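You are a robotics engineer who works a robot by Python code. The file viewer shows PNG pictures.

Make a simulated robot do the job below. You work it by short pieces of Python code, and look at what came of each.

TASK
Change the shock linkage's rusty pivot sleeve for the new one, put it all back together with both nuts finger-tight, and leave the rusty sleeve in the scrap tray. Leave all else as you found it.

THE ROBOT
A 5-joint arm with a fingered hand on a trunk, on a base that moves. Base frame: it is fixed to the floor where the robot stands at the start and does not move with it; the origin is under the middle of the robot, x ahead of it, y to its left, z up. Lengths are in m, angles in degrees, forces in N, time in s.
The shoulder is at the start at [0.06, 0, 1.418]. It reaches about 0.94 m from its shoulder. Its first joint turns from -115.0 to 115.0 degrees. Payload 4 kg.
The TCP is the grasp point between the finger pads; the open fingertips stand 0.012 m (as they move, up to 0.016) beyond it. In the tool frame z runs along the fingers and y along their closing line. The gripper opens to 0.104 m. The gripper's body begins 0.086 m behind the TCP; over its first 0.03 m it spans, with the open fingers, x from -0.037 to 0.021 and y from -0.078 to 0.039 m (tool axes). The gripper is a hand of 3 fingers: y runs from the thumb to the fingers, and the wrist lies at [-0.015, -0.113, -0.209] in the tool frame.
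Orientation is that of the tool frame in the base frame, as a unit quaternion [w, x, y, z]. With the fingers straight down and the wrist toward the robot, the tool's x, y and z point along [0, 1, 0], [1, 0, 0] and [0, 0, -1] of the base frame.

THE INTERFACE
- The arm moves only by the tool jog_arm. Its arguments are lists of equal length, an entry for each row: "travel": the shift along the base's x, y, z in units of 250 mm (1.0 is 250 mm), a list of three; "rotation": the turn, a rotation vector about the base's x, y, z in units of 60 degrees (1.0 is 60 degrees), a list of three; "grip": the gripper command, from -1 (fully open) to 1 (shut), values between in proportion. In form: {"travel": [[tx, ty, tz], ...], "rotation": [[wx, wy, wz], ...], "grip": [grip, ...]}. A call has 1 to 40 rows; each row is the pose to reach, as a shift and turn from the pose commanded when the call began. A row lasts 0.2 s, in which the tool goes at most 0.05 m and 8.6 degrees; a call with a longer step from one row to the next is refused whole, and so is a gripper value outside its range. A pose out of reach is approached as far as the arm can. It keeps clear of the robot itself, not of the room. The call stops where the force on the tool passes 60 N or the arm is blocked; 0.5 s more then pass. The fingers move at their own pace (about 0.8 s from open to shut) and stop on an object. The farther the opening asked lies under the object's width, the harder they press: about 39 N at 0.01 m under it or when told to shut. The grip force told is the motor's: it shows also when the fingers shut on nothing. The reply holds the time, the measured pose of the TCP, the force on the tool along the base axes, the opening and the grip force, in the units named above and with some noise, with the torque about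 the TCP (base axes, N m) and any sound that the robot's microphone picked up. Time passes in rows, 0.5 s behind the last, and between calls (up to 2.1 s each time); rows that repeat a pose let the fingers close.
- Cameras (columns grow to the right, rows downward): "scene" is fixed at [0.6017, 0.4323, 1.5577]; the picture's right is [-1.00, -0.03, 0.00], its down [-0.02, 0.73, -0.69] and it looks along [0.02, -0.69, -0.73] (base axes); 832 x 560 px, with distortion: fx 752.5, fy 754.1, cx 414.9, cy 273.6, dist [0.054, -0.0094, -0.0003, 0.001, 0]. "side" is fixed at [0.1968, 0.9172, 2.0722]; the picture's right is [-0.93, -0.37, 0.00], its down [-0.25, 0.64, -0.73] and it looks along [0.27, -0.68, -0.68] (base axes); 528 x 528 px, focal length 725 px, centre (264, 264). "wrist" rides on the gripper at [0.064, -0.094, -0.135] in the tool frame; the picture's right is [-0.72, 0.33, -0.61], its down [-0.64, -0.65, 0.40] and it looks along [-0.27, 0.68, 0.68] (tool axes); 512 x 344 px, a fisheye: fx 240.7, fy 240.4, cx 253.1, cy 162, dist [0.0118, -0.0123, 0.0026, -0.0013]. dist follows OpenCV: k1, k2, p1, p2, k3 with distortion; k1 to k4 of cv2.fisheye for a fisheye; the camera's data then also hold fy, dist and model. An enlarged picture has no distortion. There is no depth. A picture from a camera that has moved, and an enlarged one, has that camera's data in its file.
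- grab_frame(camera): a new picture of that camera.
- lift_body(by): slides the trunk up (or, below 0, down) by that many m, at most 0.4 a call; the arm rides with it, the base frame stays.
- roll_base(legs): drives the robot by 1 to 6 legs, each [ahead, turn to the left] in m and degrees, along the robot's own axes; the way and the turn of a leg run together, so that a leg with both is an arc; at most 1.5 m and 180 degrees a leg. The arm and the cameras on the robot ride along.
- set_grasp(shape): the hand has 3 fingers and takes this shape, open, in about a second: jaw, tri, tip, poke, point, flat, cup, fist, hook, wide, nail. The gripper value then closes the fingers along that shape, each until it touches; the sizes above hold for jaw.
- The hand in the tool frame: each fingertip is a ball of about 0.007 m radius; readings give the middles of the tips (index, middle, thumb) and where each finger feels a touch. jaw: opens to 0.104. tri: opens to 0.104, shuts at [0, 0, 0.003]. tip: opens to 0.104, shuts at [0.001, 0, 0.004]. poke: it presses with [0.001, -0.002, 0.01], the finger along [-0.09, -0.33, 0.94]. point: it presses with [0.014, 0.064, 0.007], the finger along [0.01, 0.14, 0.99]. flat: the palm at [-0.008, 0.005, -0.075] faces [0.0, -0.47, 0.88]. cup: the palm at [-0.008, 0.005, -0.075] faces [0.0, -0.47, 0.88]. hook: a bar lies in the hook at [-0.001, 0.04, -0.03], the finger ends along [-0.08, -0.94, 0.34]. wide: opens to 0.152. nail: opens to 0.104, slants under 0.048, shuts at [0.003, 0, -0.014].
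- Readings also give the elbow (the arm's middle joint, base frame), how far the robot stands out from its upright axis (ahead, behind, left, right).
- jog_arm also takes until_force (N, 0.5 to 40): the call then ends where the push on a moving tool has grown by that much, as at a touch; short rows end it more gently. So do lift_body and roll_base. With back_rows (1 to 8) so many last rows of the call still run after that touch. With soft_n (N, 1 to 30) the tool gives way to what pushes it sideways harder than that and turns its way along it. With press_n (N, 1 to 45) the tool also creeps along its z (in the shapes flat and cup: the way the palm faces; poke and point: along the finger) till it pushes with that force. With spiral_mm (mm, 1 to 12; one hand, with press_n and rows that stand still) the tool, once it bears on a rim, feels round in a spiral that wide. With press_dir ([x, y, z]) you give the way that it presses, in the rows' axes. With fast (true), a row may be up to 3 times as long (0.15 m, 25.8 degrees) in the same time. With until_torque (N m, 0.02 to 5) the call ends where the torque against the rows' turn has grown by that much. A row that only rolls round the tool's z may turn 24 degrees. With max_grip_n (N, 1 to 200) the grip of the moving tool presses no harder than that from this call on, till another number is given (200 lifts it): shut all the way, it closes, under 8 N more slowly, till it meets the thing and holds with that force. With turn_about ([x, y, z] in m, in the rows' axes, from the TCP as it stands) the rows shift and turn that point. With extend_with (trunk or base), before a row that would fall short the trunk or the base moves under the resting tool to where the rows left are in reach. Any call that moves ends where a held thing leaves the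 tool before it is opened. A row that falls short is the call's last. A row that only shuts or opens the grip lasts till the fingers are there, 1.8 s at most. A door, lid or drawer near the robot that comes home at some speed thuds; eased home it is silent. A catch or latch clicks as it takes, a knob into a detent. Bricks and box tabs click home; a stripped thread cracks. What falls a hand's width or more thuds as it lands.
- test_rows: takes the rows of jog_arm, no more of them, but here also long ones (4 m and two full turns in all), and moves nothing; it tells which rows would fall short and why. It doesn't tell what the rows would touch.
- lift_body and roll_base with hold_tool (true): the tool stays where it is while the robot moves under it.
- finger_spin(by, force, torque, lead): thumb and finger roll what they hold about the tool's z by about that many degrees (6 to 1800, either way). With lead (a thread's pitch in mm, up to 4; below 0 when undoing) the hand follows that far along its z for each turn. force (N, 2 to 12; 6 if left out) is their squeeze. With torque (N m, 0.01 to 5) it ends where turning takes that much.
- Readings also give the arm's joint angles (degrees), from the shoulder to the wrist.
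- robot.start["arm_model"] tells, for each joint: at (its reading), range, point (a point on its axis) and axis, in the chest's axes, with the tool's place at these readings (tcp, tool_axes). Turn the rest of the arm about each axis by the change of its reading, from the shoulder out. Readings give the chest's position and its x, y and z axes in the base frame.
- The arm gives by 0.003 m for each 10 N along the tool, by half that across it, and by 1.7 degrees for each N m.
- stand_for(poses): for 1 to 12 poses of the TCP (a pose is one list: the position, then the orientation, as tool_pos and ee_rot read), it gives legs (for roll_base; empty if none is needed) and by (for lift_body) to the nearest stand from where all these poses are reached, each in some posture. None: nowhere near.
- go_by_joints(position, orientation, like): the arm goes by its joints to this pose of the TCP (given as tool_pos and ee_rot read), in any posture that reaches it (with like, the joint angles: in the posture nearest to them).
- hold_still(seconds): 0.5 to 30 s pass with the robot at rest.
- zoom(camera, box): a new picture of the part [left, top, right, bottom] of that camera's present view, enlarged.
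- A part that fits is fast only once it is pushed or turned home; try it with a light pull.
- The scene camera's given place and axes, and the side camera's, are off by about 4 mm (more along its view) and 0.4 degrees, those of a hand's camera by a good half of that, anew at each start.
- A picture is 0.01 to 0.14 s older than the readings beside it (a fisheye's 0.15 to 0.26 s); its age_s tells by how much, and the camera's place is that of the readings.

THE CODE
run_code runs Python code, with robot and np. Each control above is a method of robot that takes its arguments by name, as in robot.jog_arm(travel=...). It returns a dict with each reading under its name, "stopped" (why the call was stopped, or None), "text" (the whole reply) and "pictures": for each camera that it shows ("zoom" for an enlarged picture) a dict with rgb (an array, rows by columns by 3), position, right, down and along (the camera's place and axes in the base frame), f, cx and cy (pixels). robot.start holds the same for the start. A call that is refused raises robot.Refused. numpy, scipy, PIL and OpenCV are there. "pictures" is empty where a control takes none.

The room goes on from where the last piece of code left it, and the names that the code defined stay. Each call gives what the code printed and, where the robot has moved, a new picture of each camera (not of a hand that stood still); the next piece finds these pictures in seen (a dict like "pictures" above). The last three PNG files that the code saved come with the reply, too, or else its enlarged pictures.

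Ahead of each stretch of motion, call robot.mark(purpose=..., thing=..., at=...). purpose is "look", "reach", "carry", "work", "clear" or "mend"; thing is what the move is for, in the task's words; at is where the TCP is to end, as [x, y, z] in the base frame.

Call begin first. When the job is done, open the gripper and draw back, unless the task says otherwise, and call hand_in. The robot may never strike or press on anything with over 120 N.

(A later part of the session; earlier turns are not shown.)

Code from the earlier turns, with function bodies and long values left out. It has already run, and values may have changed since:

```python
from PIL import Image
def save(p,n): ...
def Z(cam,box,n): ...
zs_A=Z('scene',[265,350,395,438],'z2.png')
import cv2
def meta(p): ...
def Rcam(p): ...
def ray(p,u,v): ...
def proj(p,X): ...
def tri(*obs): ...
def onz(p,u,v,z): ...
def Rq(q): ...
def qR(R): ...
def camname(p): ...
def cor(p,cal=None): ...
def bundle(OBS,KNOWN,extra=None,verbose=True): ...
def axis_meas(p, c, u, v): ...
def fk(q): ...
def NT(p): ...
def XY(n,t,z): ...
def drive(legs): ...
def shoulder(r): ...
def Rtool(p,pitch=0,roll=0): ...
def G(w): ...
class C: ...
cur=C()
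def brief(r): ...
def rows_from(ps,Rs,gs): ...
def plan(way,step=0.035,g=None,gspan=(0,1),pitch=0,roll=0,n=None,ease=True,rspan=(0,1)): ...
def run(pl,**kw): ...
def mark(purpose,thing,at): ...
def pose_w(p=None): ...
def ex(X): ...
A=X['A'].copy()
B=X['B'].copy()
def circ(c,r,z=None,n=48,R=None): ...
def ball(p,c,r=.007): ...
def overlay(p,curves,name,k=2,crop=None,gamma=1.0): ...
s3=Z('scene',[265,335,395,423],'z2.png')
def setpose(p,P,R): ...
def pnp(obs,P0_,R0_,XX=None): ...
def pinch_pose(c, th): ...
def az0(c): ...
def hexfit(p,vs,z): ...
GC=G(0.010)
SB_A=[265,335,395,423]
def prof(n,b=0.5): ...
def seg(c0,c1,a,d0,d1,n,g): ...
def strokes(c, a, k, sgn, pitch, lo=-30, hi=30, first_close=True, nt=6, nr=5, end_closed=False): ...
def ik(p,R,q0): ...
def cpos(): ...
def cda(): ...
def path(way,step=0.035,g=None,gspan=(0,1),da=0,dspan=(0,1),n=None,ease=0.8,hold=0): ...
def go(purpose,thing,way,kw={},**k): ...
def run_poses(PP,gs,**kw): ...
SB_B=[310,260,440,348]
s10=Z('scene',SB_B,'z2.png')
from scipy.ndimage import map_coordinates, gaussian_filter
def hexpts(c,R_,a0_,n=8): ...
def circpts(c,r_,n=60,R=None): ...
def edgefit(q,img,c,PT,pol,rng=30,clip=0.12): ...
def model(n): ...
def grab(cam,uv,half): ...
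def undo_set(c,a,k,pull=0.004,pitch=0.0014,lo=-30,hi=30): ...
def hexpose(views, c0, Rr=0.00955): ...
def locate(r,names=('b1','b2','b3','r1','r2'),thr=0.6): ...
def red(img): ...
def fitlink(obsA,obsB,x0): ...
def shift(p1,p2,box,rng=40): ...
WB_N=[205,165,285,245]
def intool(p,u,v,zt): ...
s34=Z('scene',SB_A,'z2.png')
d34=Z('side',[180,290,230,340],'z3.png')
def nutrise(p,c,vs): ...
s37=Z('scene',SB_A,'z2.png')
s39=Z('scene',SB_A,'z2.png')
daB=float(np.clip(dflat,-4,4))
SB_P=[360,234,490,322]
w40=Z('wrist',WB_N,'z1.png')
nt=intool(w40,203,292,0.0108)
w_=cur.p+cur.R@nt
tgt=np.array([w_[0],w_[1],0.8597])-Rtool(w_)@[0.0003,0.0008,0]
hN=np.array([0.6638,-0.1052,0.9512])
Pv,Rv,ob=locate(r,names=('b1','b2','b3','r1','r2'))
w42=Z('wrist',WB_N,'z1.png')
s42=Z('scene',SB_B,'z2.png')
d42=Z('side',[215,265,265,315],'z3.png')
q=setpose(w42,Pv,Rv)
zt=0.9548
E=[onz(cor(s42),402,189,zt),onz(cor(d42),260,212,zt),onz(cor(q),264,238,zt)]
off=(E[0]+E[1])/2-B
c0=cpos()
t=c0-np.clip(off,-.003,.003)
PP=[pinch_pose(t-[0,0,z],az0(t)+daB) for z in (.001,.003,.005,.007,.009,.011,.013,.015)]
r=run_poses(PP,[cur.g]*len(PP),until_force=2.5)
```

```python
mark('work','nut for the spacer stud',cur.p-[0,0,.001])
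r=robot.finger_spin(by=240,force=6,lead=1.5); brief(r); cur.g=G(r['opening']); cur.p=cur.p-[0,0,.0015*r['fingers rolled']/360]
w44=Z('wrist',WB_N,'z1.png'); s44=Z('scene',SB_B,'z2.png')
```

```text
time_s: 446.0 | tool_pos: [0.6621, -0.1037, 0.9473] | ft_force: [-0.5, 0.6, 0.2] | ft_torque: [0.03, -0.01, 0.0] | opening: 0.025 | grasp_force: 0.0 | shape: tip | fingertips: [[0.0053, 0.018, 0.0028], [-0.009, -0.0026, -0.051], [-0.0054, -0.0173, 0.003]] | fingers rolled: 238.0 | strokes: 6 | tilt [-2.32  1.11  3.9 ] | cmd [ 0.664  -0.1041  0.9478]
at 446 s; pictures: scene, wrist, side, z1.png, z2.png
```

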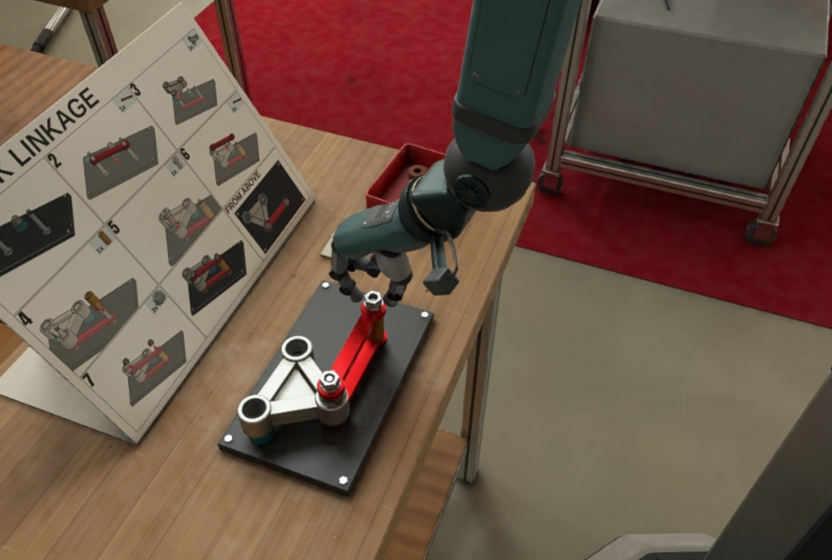

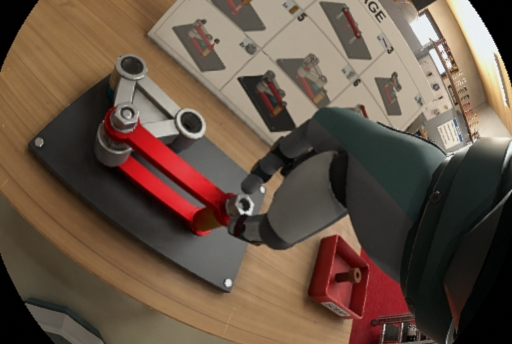

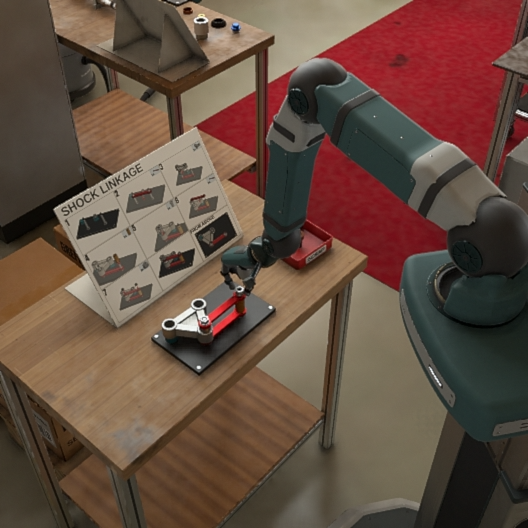

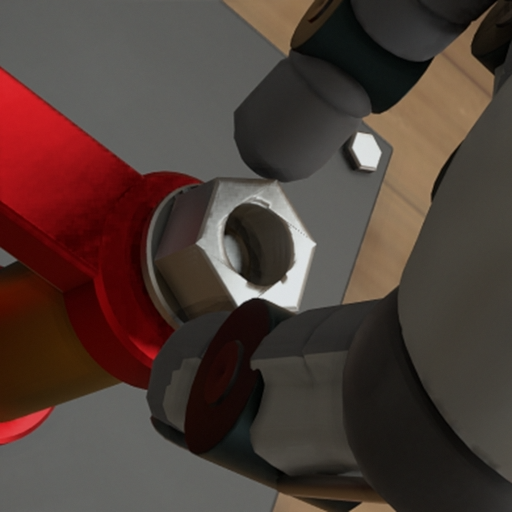

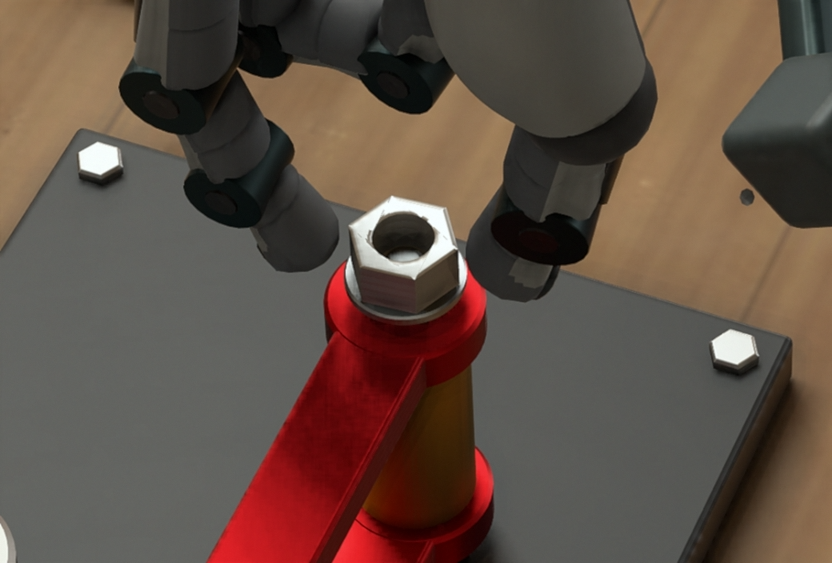

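```python
nutrise(s44,B,[(393,195),(445,208),(457,248),(415,276),(359,264),(348,224)])
c0=cpos()
r=go('work','nut for the spacer stud',[c0+[0.0007,0,-.0016]],n=2,ease=0,da=2,g=G(0.022))
r=robot.finger_spin(by=1080,force=7,lead=1.5); brief(r); cur.g=G(r['opening']); cur.p=cur.p-[0,0,.0015*r['fingers rolled']/360]
w45=Z('wrist',WB_N,'z1.png'); s45=Z('scene',SB_B,'z2.png')
```

```text
rise mm 4.85 side px [ 0.5 -0. ] hex -15.0
time_s: 446.8 | tool_pos: [0.6637, -0.1035, 0.9456] | ft_force: [-0.1, 0.5, 0.7] | ft_torque: [0.0, 0.01, -0.01] | opening: 0.0222 | grasp_force: 0.0 | shape: tip | fingertips: [[-0.0001, 0.0184, 0.0034], [-0.0098, -0.0046, -0.0477], [-0.0001, -0.0188, 0.0031]] | joints allow a turn about the tool's z of: [0.0, 0.0] | tilt [-1.13  0.51  1.83] | cmd [ 0.6647 -0.1042  0.9452]
time_s: 496.8 | tool_pos: [0.6651, -0.1015, 0.9431] | ft_force: [1.9, 1.3, 0.9] | mean force: [2.38, 0.69, 0.14] | ft_torque: [-0.01, -0.02, 0.0] | opening: 0.0154 | grasp_force: 9.3 | shape: tip | fingertips: [[-0.0002, 0.0119, 0.004], [-0.0087, -0.0025, -0.0575], [0.0011, -0.0152, 0.0022]] | touch: [[-0.0023, 0.0075, 0.0033], -, [-0.0018, -0.0105, 0.0023]] | fingers rolled: 925.0 | strokes: 21 | stopped: the wrist has no room to roll | tilt [-0.97  0.47  1.57] | cmd [ 0.6647 -0.1042  0.9452]
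at 497 s; pictures: scene, wrist, side, z1.png, z2.png
```

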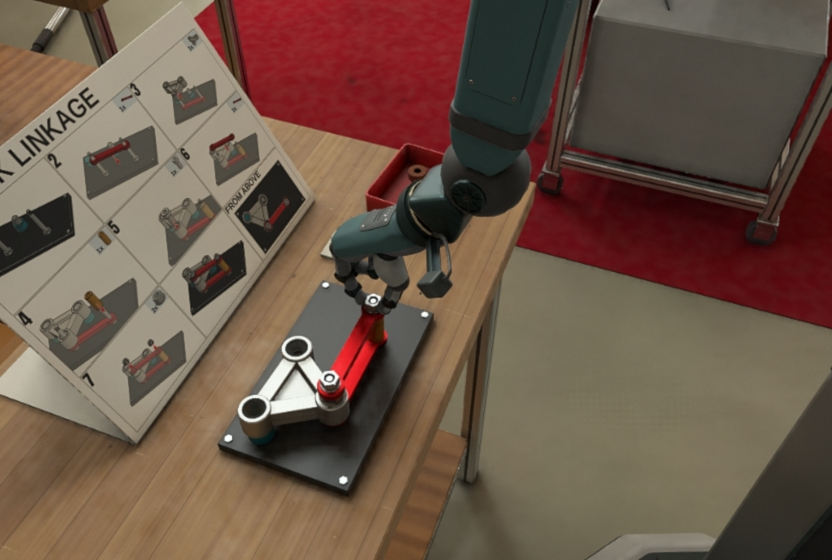

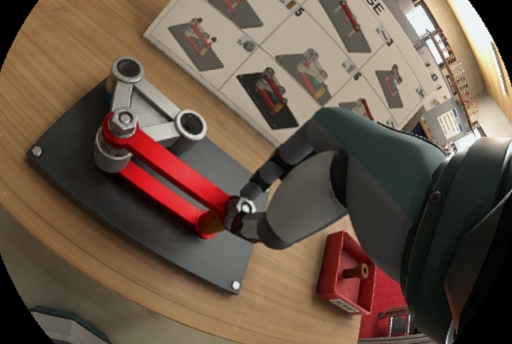

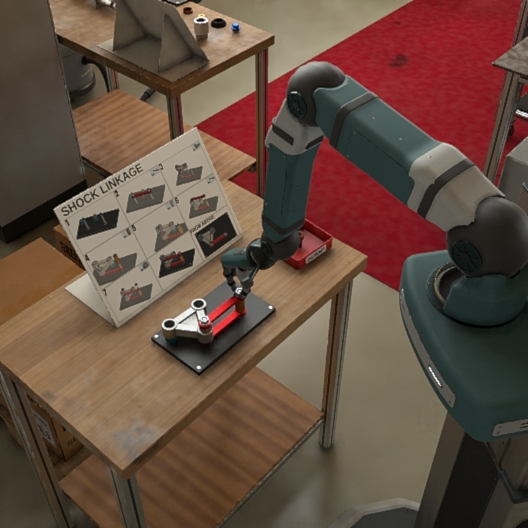

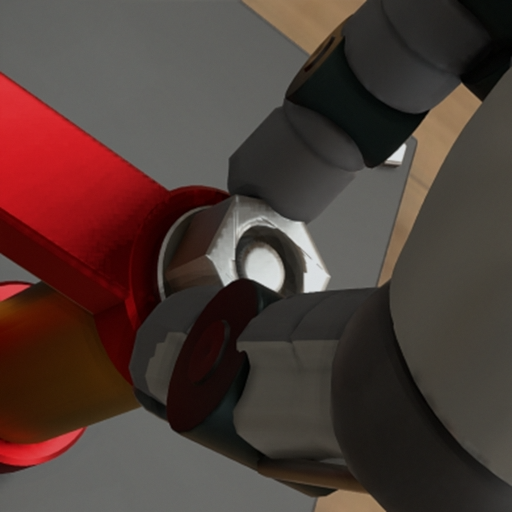

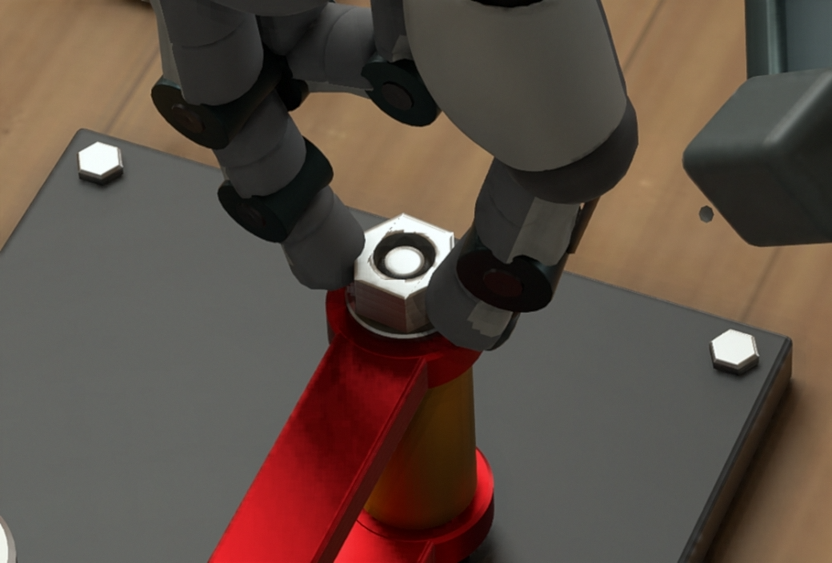

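```python
c0=cpos()
r=go('work','nut for the spacer stud',[c0+cur.R@[-0.0012,-0.001,0.0012]],n=2,ease=0,da=2,g=G(0.024),gspan=(0,0.5))
r=robot.finger_spin(by=70,force=12); brief(r); cur.g=G(r['opening'])
w46=Z('wrist',WB_N,'z1.png'); s46=Z('scene',SB_B,'z2.png')
```

```text
time_s: 497.7 | tool_pos: [0.6654, -0.1043, 0.9407] | ft_force: [0.5, 0.0, -0.2] | ft_torque: [-0.06, 0.0, 0.01] | opening: 0.0222 | grasp_force: 0.1 | shape: tip | fingertips: [[0.0014, 0.0165, 0.0037], [-0.0087, -0.0025, -0.0575], [0.0008, -0.0186, 0.0036]] | joints allow a turn about the tool's z of: [0.0, 0.0] | tilt [-1.03  0.57  1.74] | cmd [ 0.6633 -0.1049  0.9402]
time_s: 506.5 | tool_pos: [0.6656, -0.1038, 0.9407] | ft_force: [0.5, -0.5, -0.1] | mean force: [0.54, 0.12, 0.16] | ft_torque: [0.0, -0.03, 0.02] | opening: 0.0232 | grasp_force: 0.0 | shape: tip | fingertips: [[0.0066, 0.0159, 0.004], [-0.0079, -0.0043, -0.0477], [-0.0082, -0.019, 0.0035]] | fingers rolled: 71.0 | strokes: 3 | tilt [-1.03  0.57  1.68] | cmd [ 0.6633 -0.1049  0.9402]
at 507 s; pictures: scene, wrist, side, z1.png, z2.png
```

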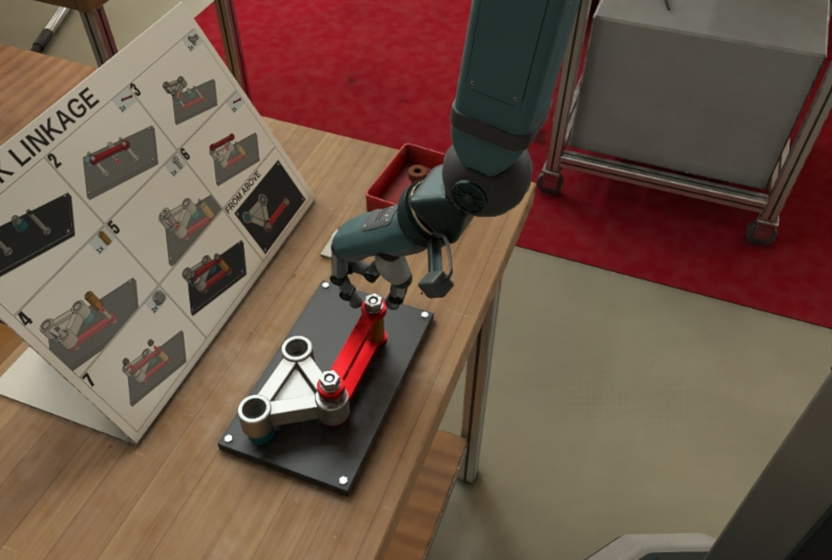

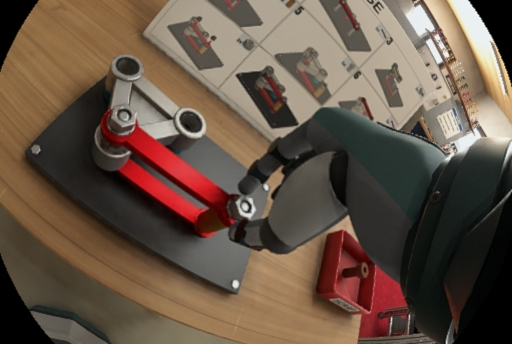

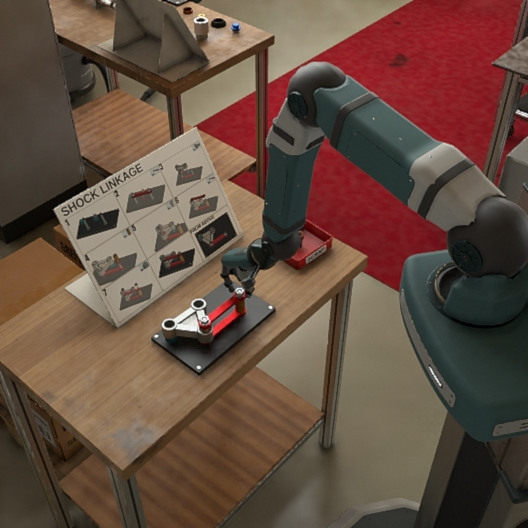

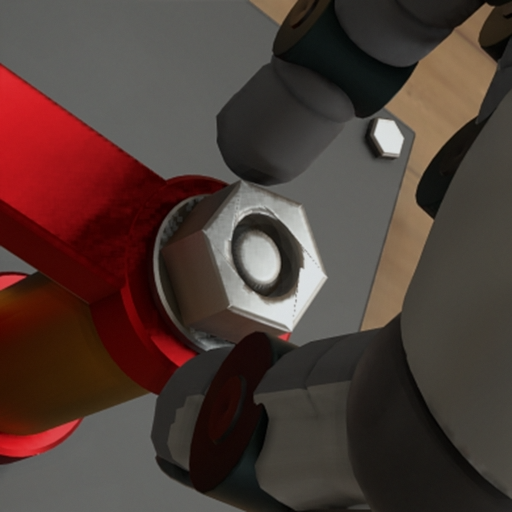

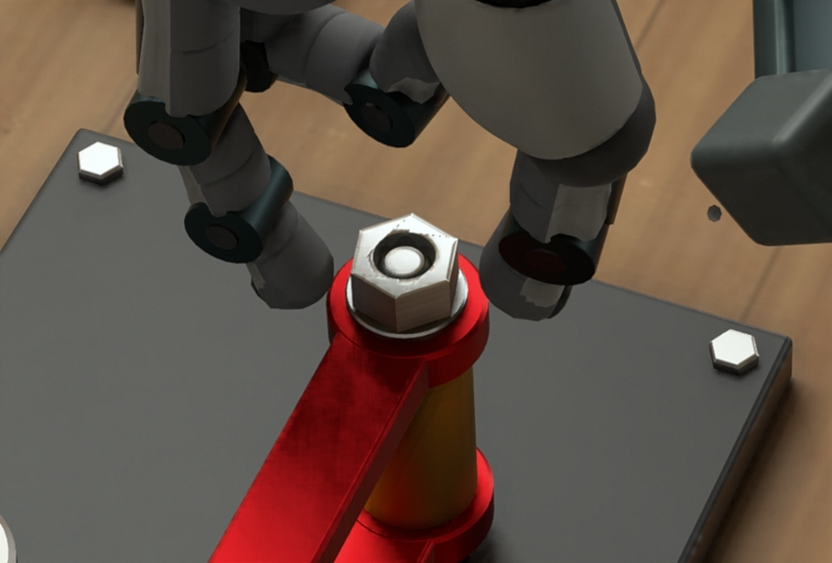

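```python
def strip(ps,box,k=6):
    x0,y0,x1,y1=box; return np.hstack([cv2.resize(p['rgb'][y0:y1,x0:x1],None,fx=k,fy=k,interpolation=cv2.INTER_CUBIC) for p in ps])
Image.fromarray(strip([s10,s45,s46],(340,205,470,350),4)).save('z1.png')
def edge_v(p,u0,u1,v0,v1):
    f=p['rgb'].astype(float); g=f[v0:v1,u0:u1,1].mean(1); g=np.interp(np.arange(0,len(g)-1,.1),np.arange(len(g)),gaussian_filter(g,.6)); d=np.gradient(g); return v0+.1*d.argmin(),np.round(f[v0:v1,u0:u1,1].mean(1))
for n,p in (('start',s10),('before',s45),('now',s46)): print(n,*edge_v(p,385,395,326,344))
sAnow=Z('scene',SB_A,'z2.png')
for n,p in (('A start',s3),('A before',s37),('A after',s39),('A now',sAnow)): print(n,*edge_v(p,400,415,352,372))
nutrise(s10,B,[(398,213),(451,229),(455,269),(410,295),(355,279),(351,239)])
nutrise(s46,B,[(413,212),(459,239),(449,280),(394,296),(350,272),(360,230)])
```

```text
start 336.1 [ 19.  19.  22.  24.  24.  30.  56.  91. 109.  99.  61.  21.   6.   5.   2.   1.   0.   0.]
before 336.1 [ 18.  19.  20.  22.  23.  24.  36.  68.  96. 102.  82.  40.  11.   4.   3.   1.   1.   2.]
now 336.5 [ 23.  22.  23.  24.  23.  24.  41.  77. 104. 103.  76.  32.   8.   5.   3.   1.   0.   0.]
A start 363.1 [ 26.  25.  25.  24.  24.  24.  25.  58. 102. 109. 110.  80.  29.   4.   5.   3.   2.   1.   1.   1.]
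A before 364.1 [ 35.  27.  21.  21.  22.  24.  22.  28.  70. 110. 112. 108.  67.  20.   5.   6.   5.   3.   1.   1.]
A after 364.1 [ 24.  20.  21.  21.  23.  25.  25.  27.  63. 107. 115. 115.  81.  28.   4.   7.   6.   4.   2.   1.]
A now 364.1 [ 35.  28.  23.  24.  25.  26.  26.  33.  73. 111. 113. 108.  64.  18.   7.   9.   8.   6.   4.   3.]
rise mm 0.19 side px [-0.1  0. ] hex -20.4
rise mm -0.04 side px [ 0.6 -0. ] hex 24.8
at 507 s; pictures: z1.png, z2.png
```

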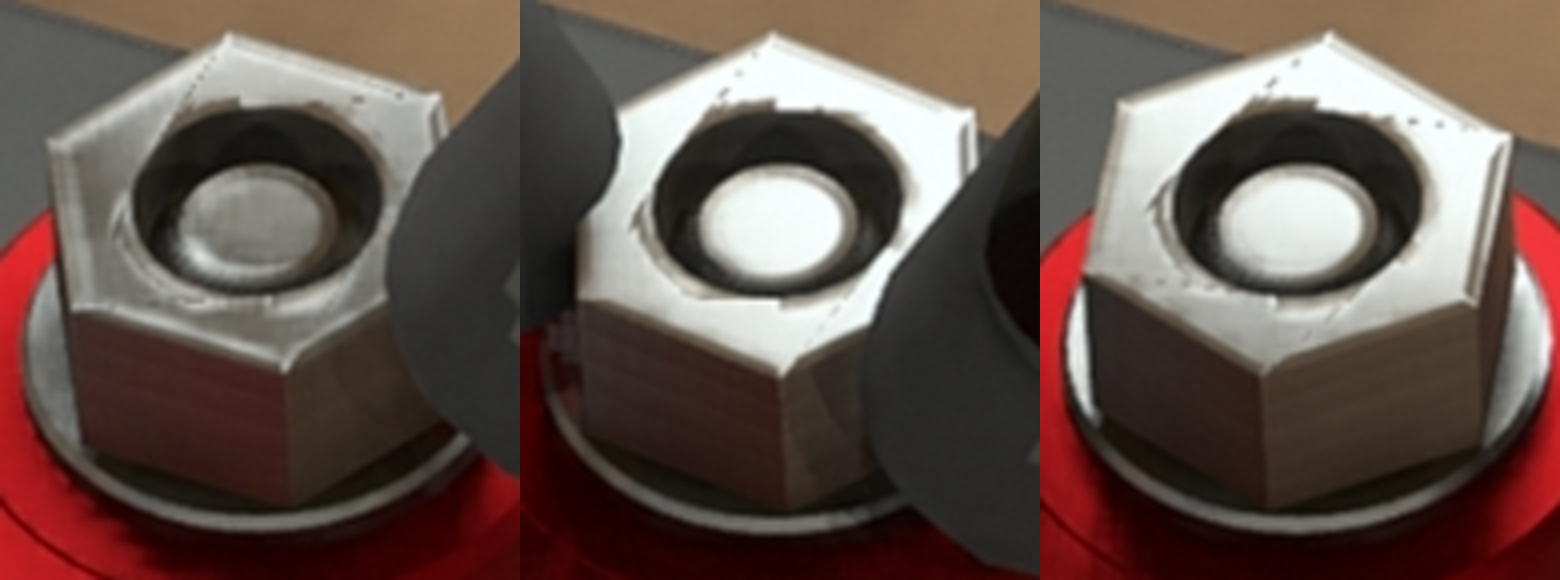

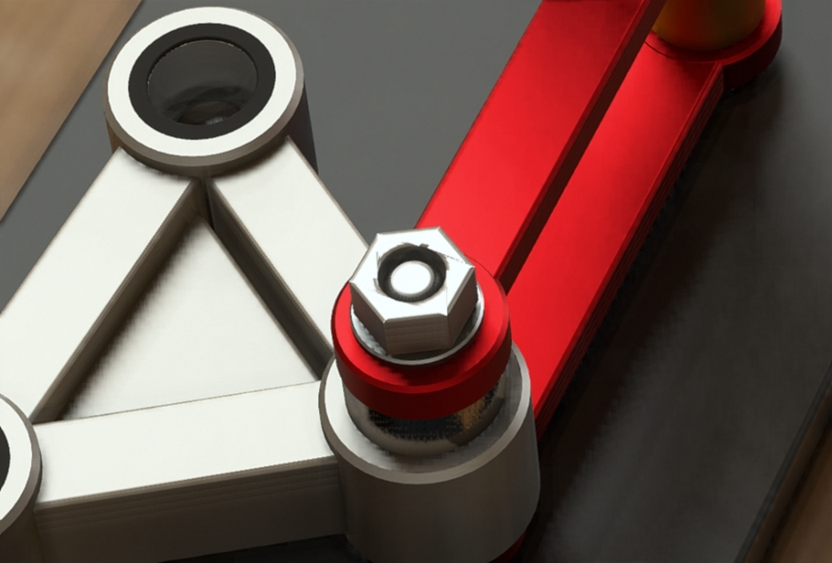

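```python
c0=cpos(); cur.g=G(0.028)
r=go('clear','shock linkage',[c0+[0,0,.03],c0+[-0.04,0.018,.085],c0+[-0.13,0.058,.11]],step=0.03,da=0,g=-1,gspan=(0.1,0.8),hold=1)
f1=Z('scene',[210,270,450,500],'z1.png'); f2=Z('scene',[300,125,500,310],'z2.png'); f3=Z('side',[145,210,340,390],'z3.png')
```

```text
time_s: 508.9 | tool_pos: [0.5332, -0.0443, 1.0518] | ft_force: [0.1, 1.0, 0.0] | ft_torque: [0.0, 0.02, 0.01] | opening: 0.0955 | grasp_force: 0.1 | shape: tip | fingertips: [[-0.0002, 0.0557, 0.0031], [-0.0095, -0.0035, -0.0477], [0.0006, -0.0596, 0.0022]] | joints allow a turn about the tool's z of: [0.0, 0.0] | tilt [ 0.28 -0.23 -0.61] | cmd [ 0.5333 -0.047   1.0502]
at 510 s; pictures: scene, wrist, side, z1.png, z2.png, z3.png
```

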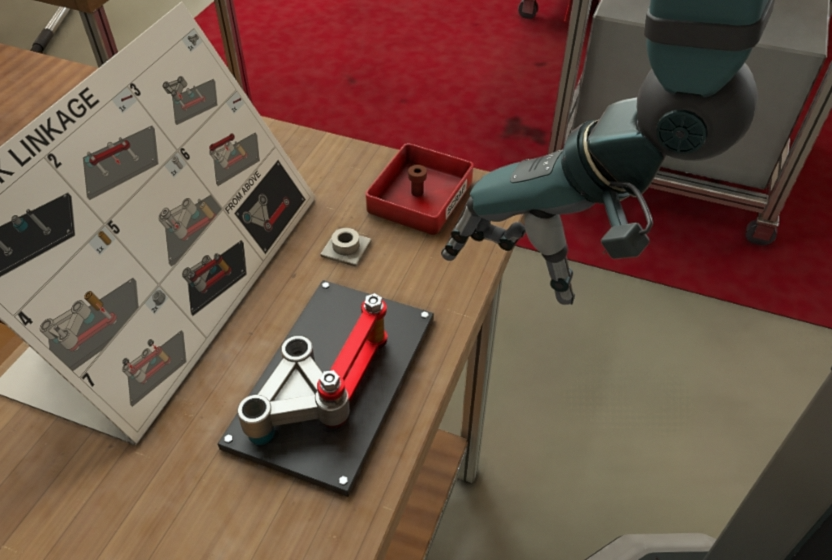

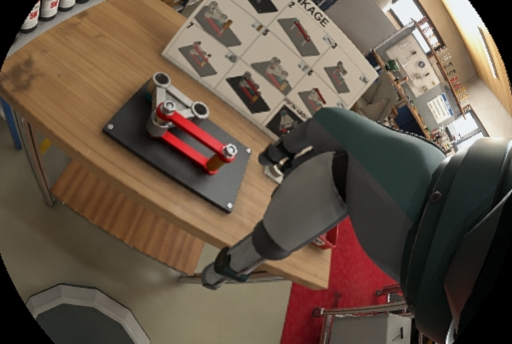

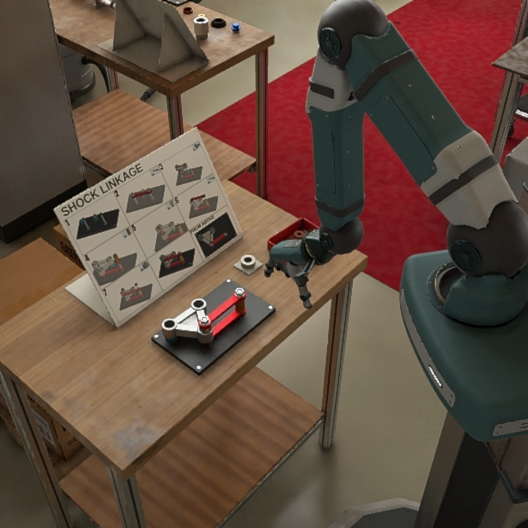

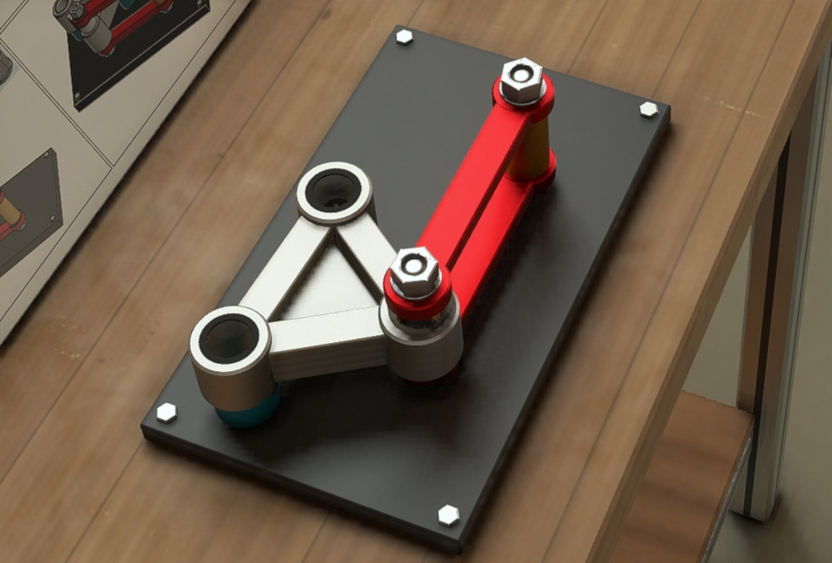

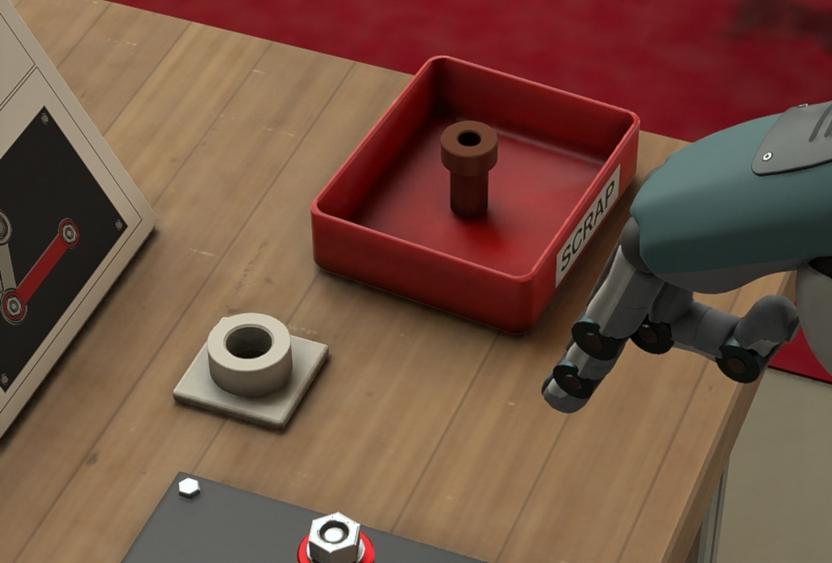

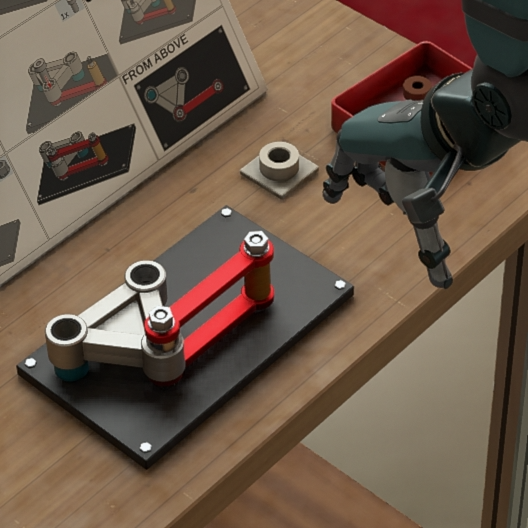

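```python
g1=Z('wrist',[135,85,195,145],'z4.png'); g2=Z('wrist',[195,130,250,185],'z5.png')
Image.fromarray(np.hstack([g1['rgb'],g2['rgb']])).save('z1.png')
fA=Z('scene',[265,350,395,438],'z4.png')
Image.fromarray(np.hstack([zs_A['rgb'][90:520,290:580],fA['rgb'][90:520,290:580]])).resize((1160,860)).save('z2.png')
```

```text
at 512 s; pictures: z1.png, z4.png, z2.png
```

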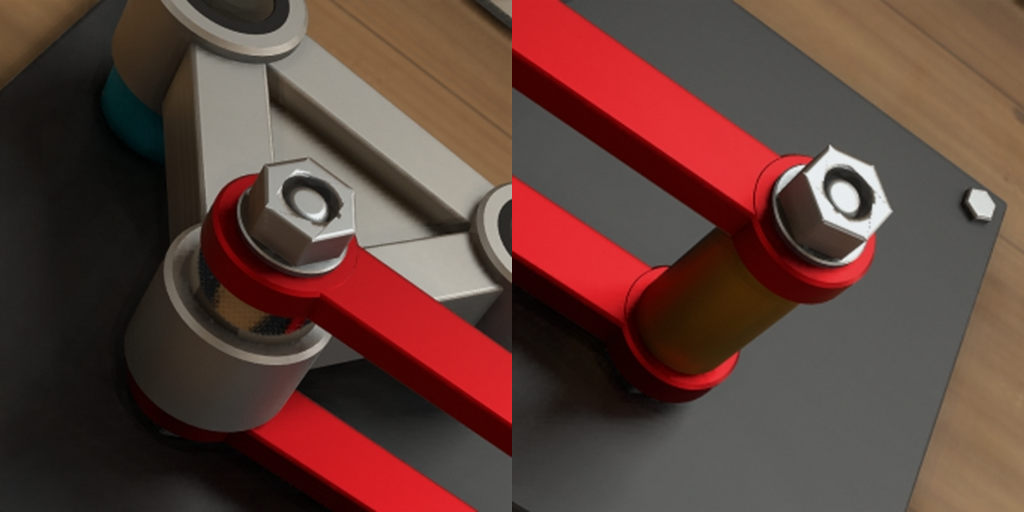

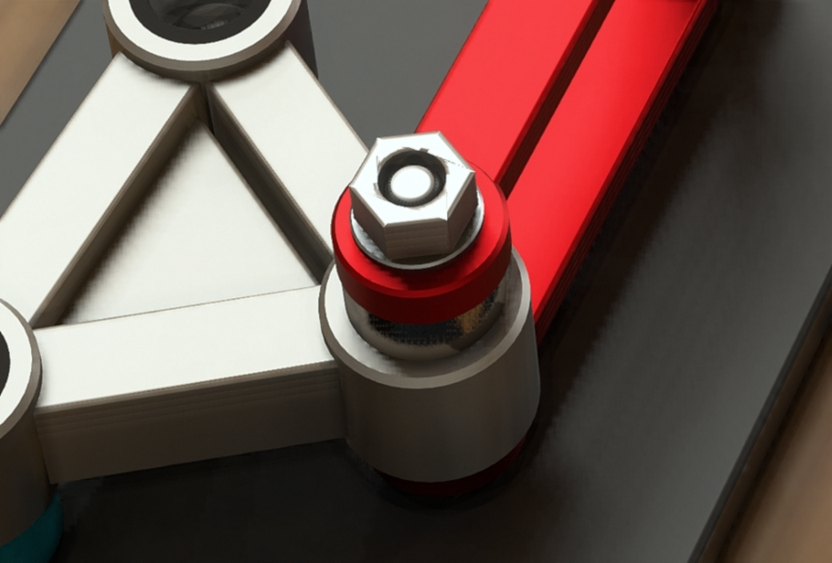

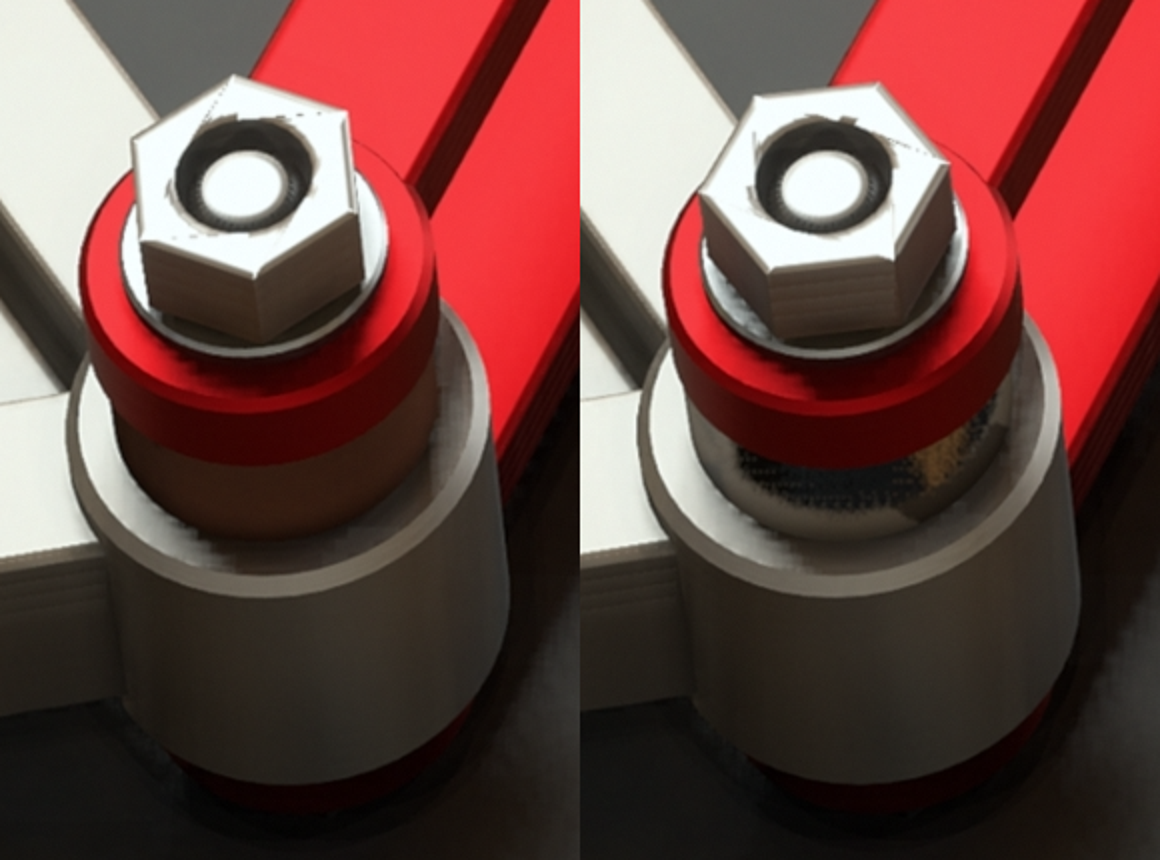

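Request:
hand_in()

```text
Handed in.
```

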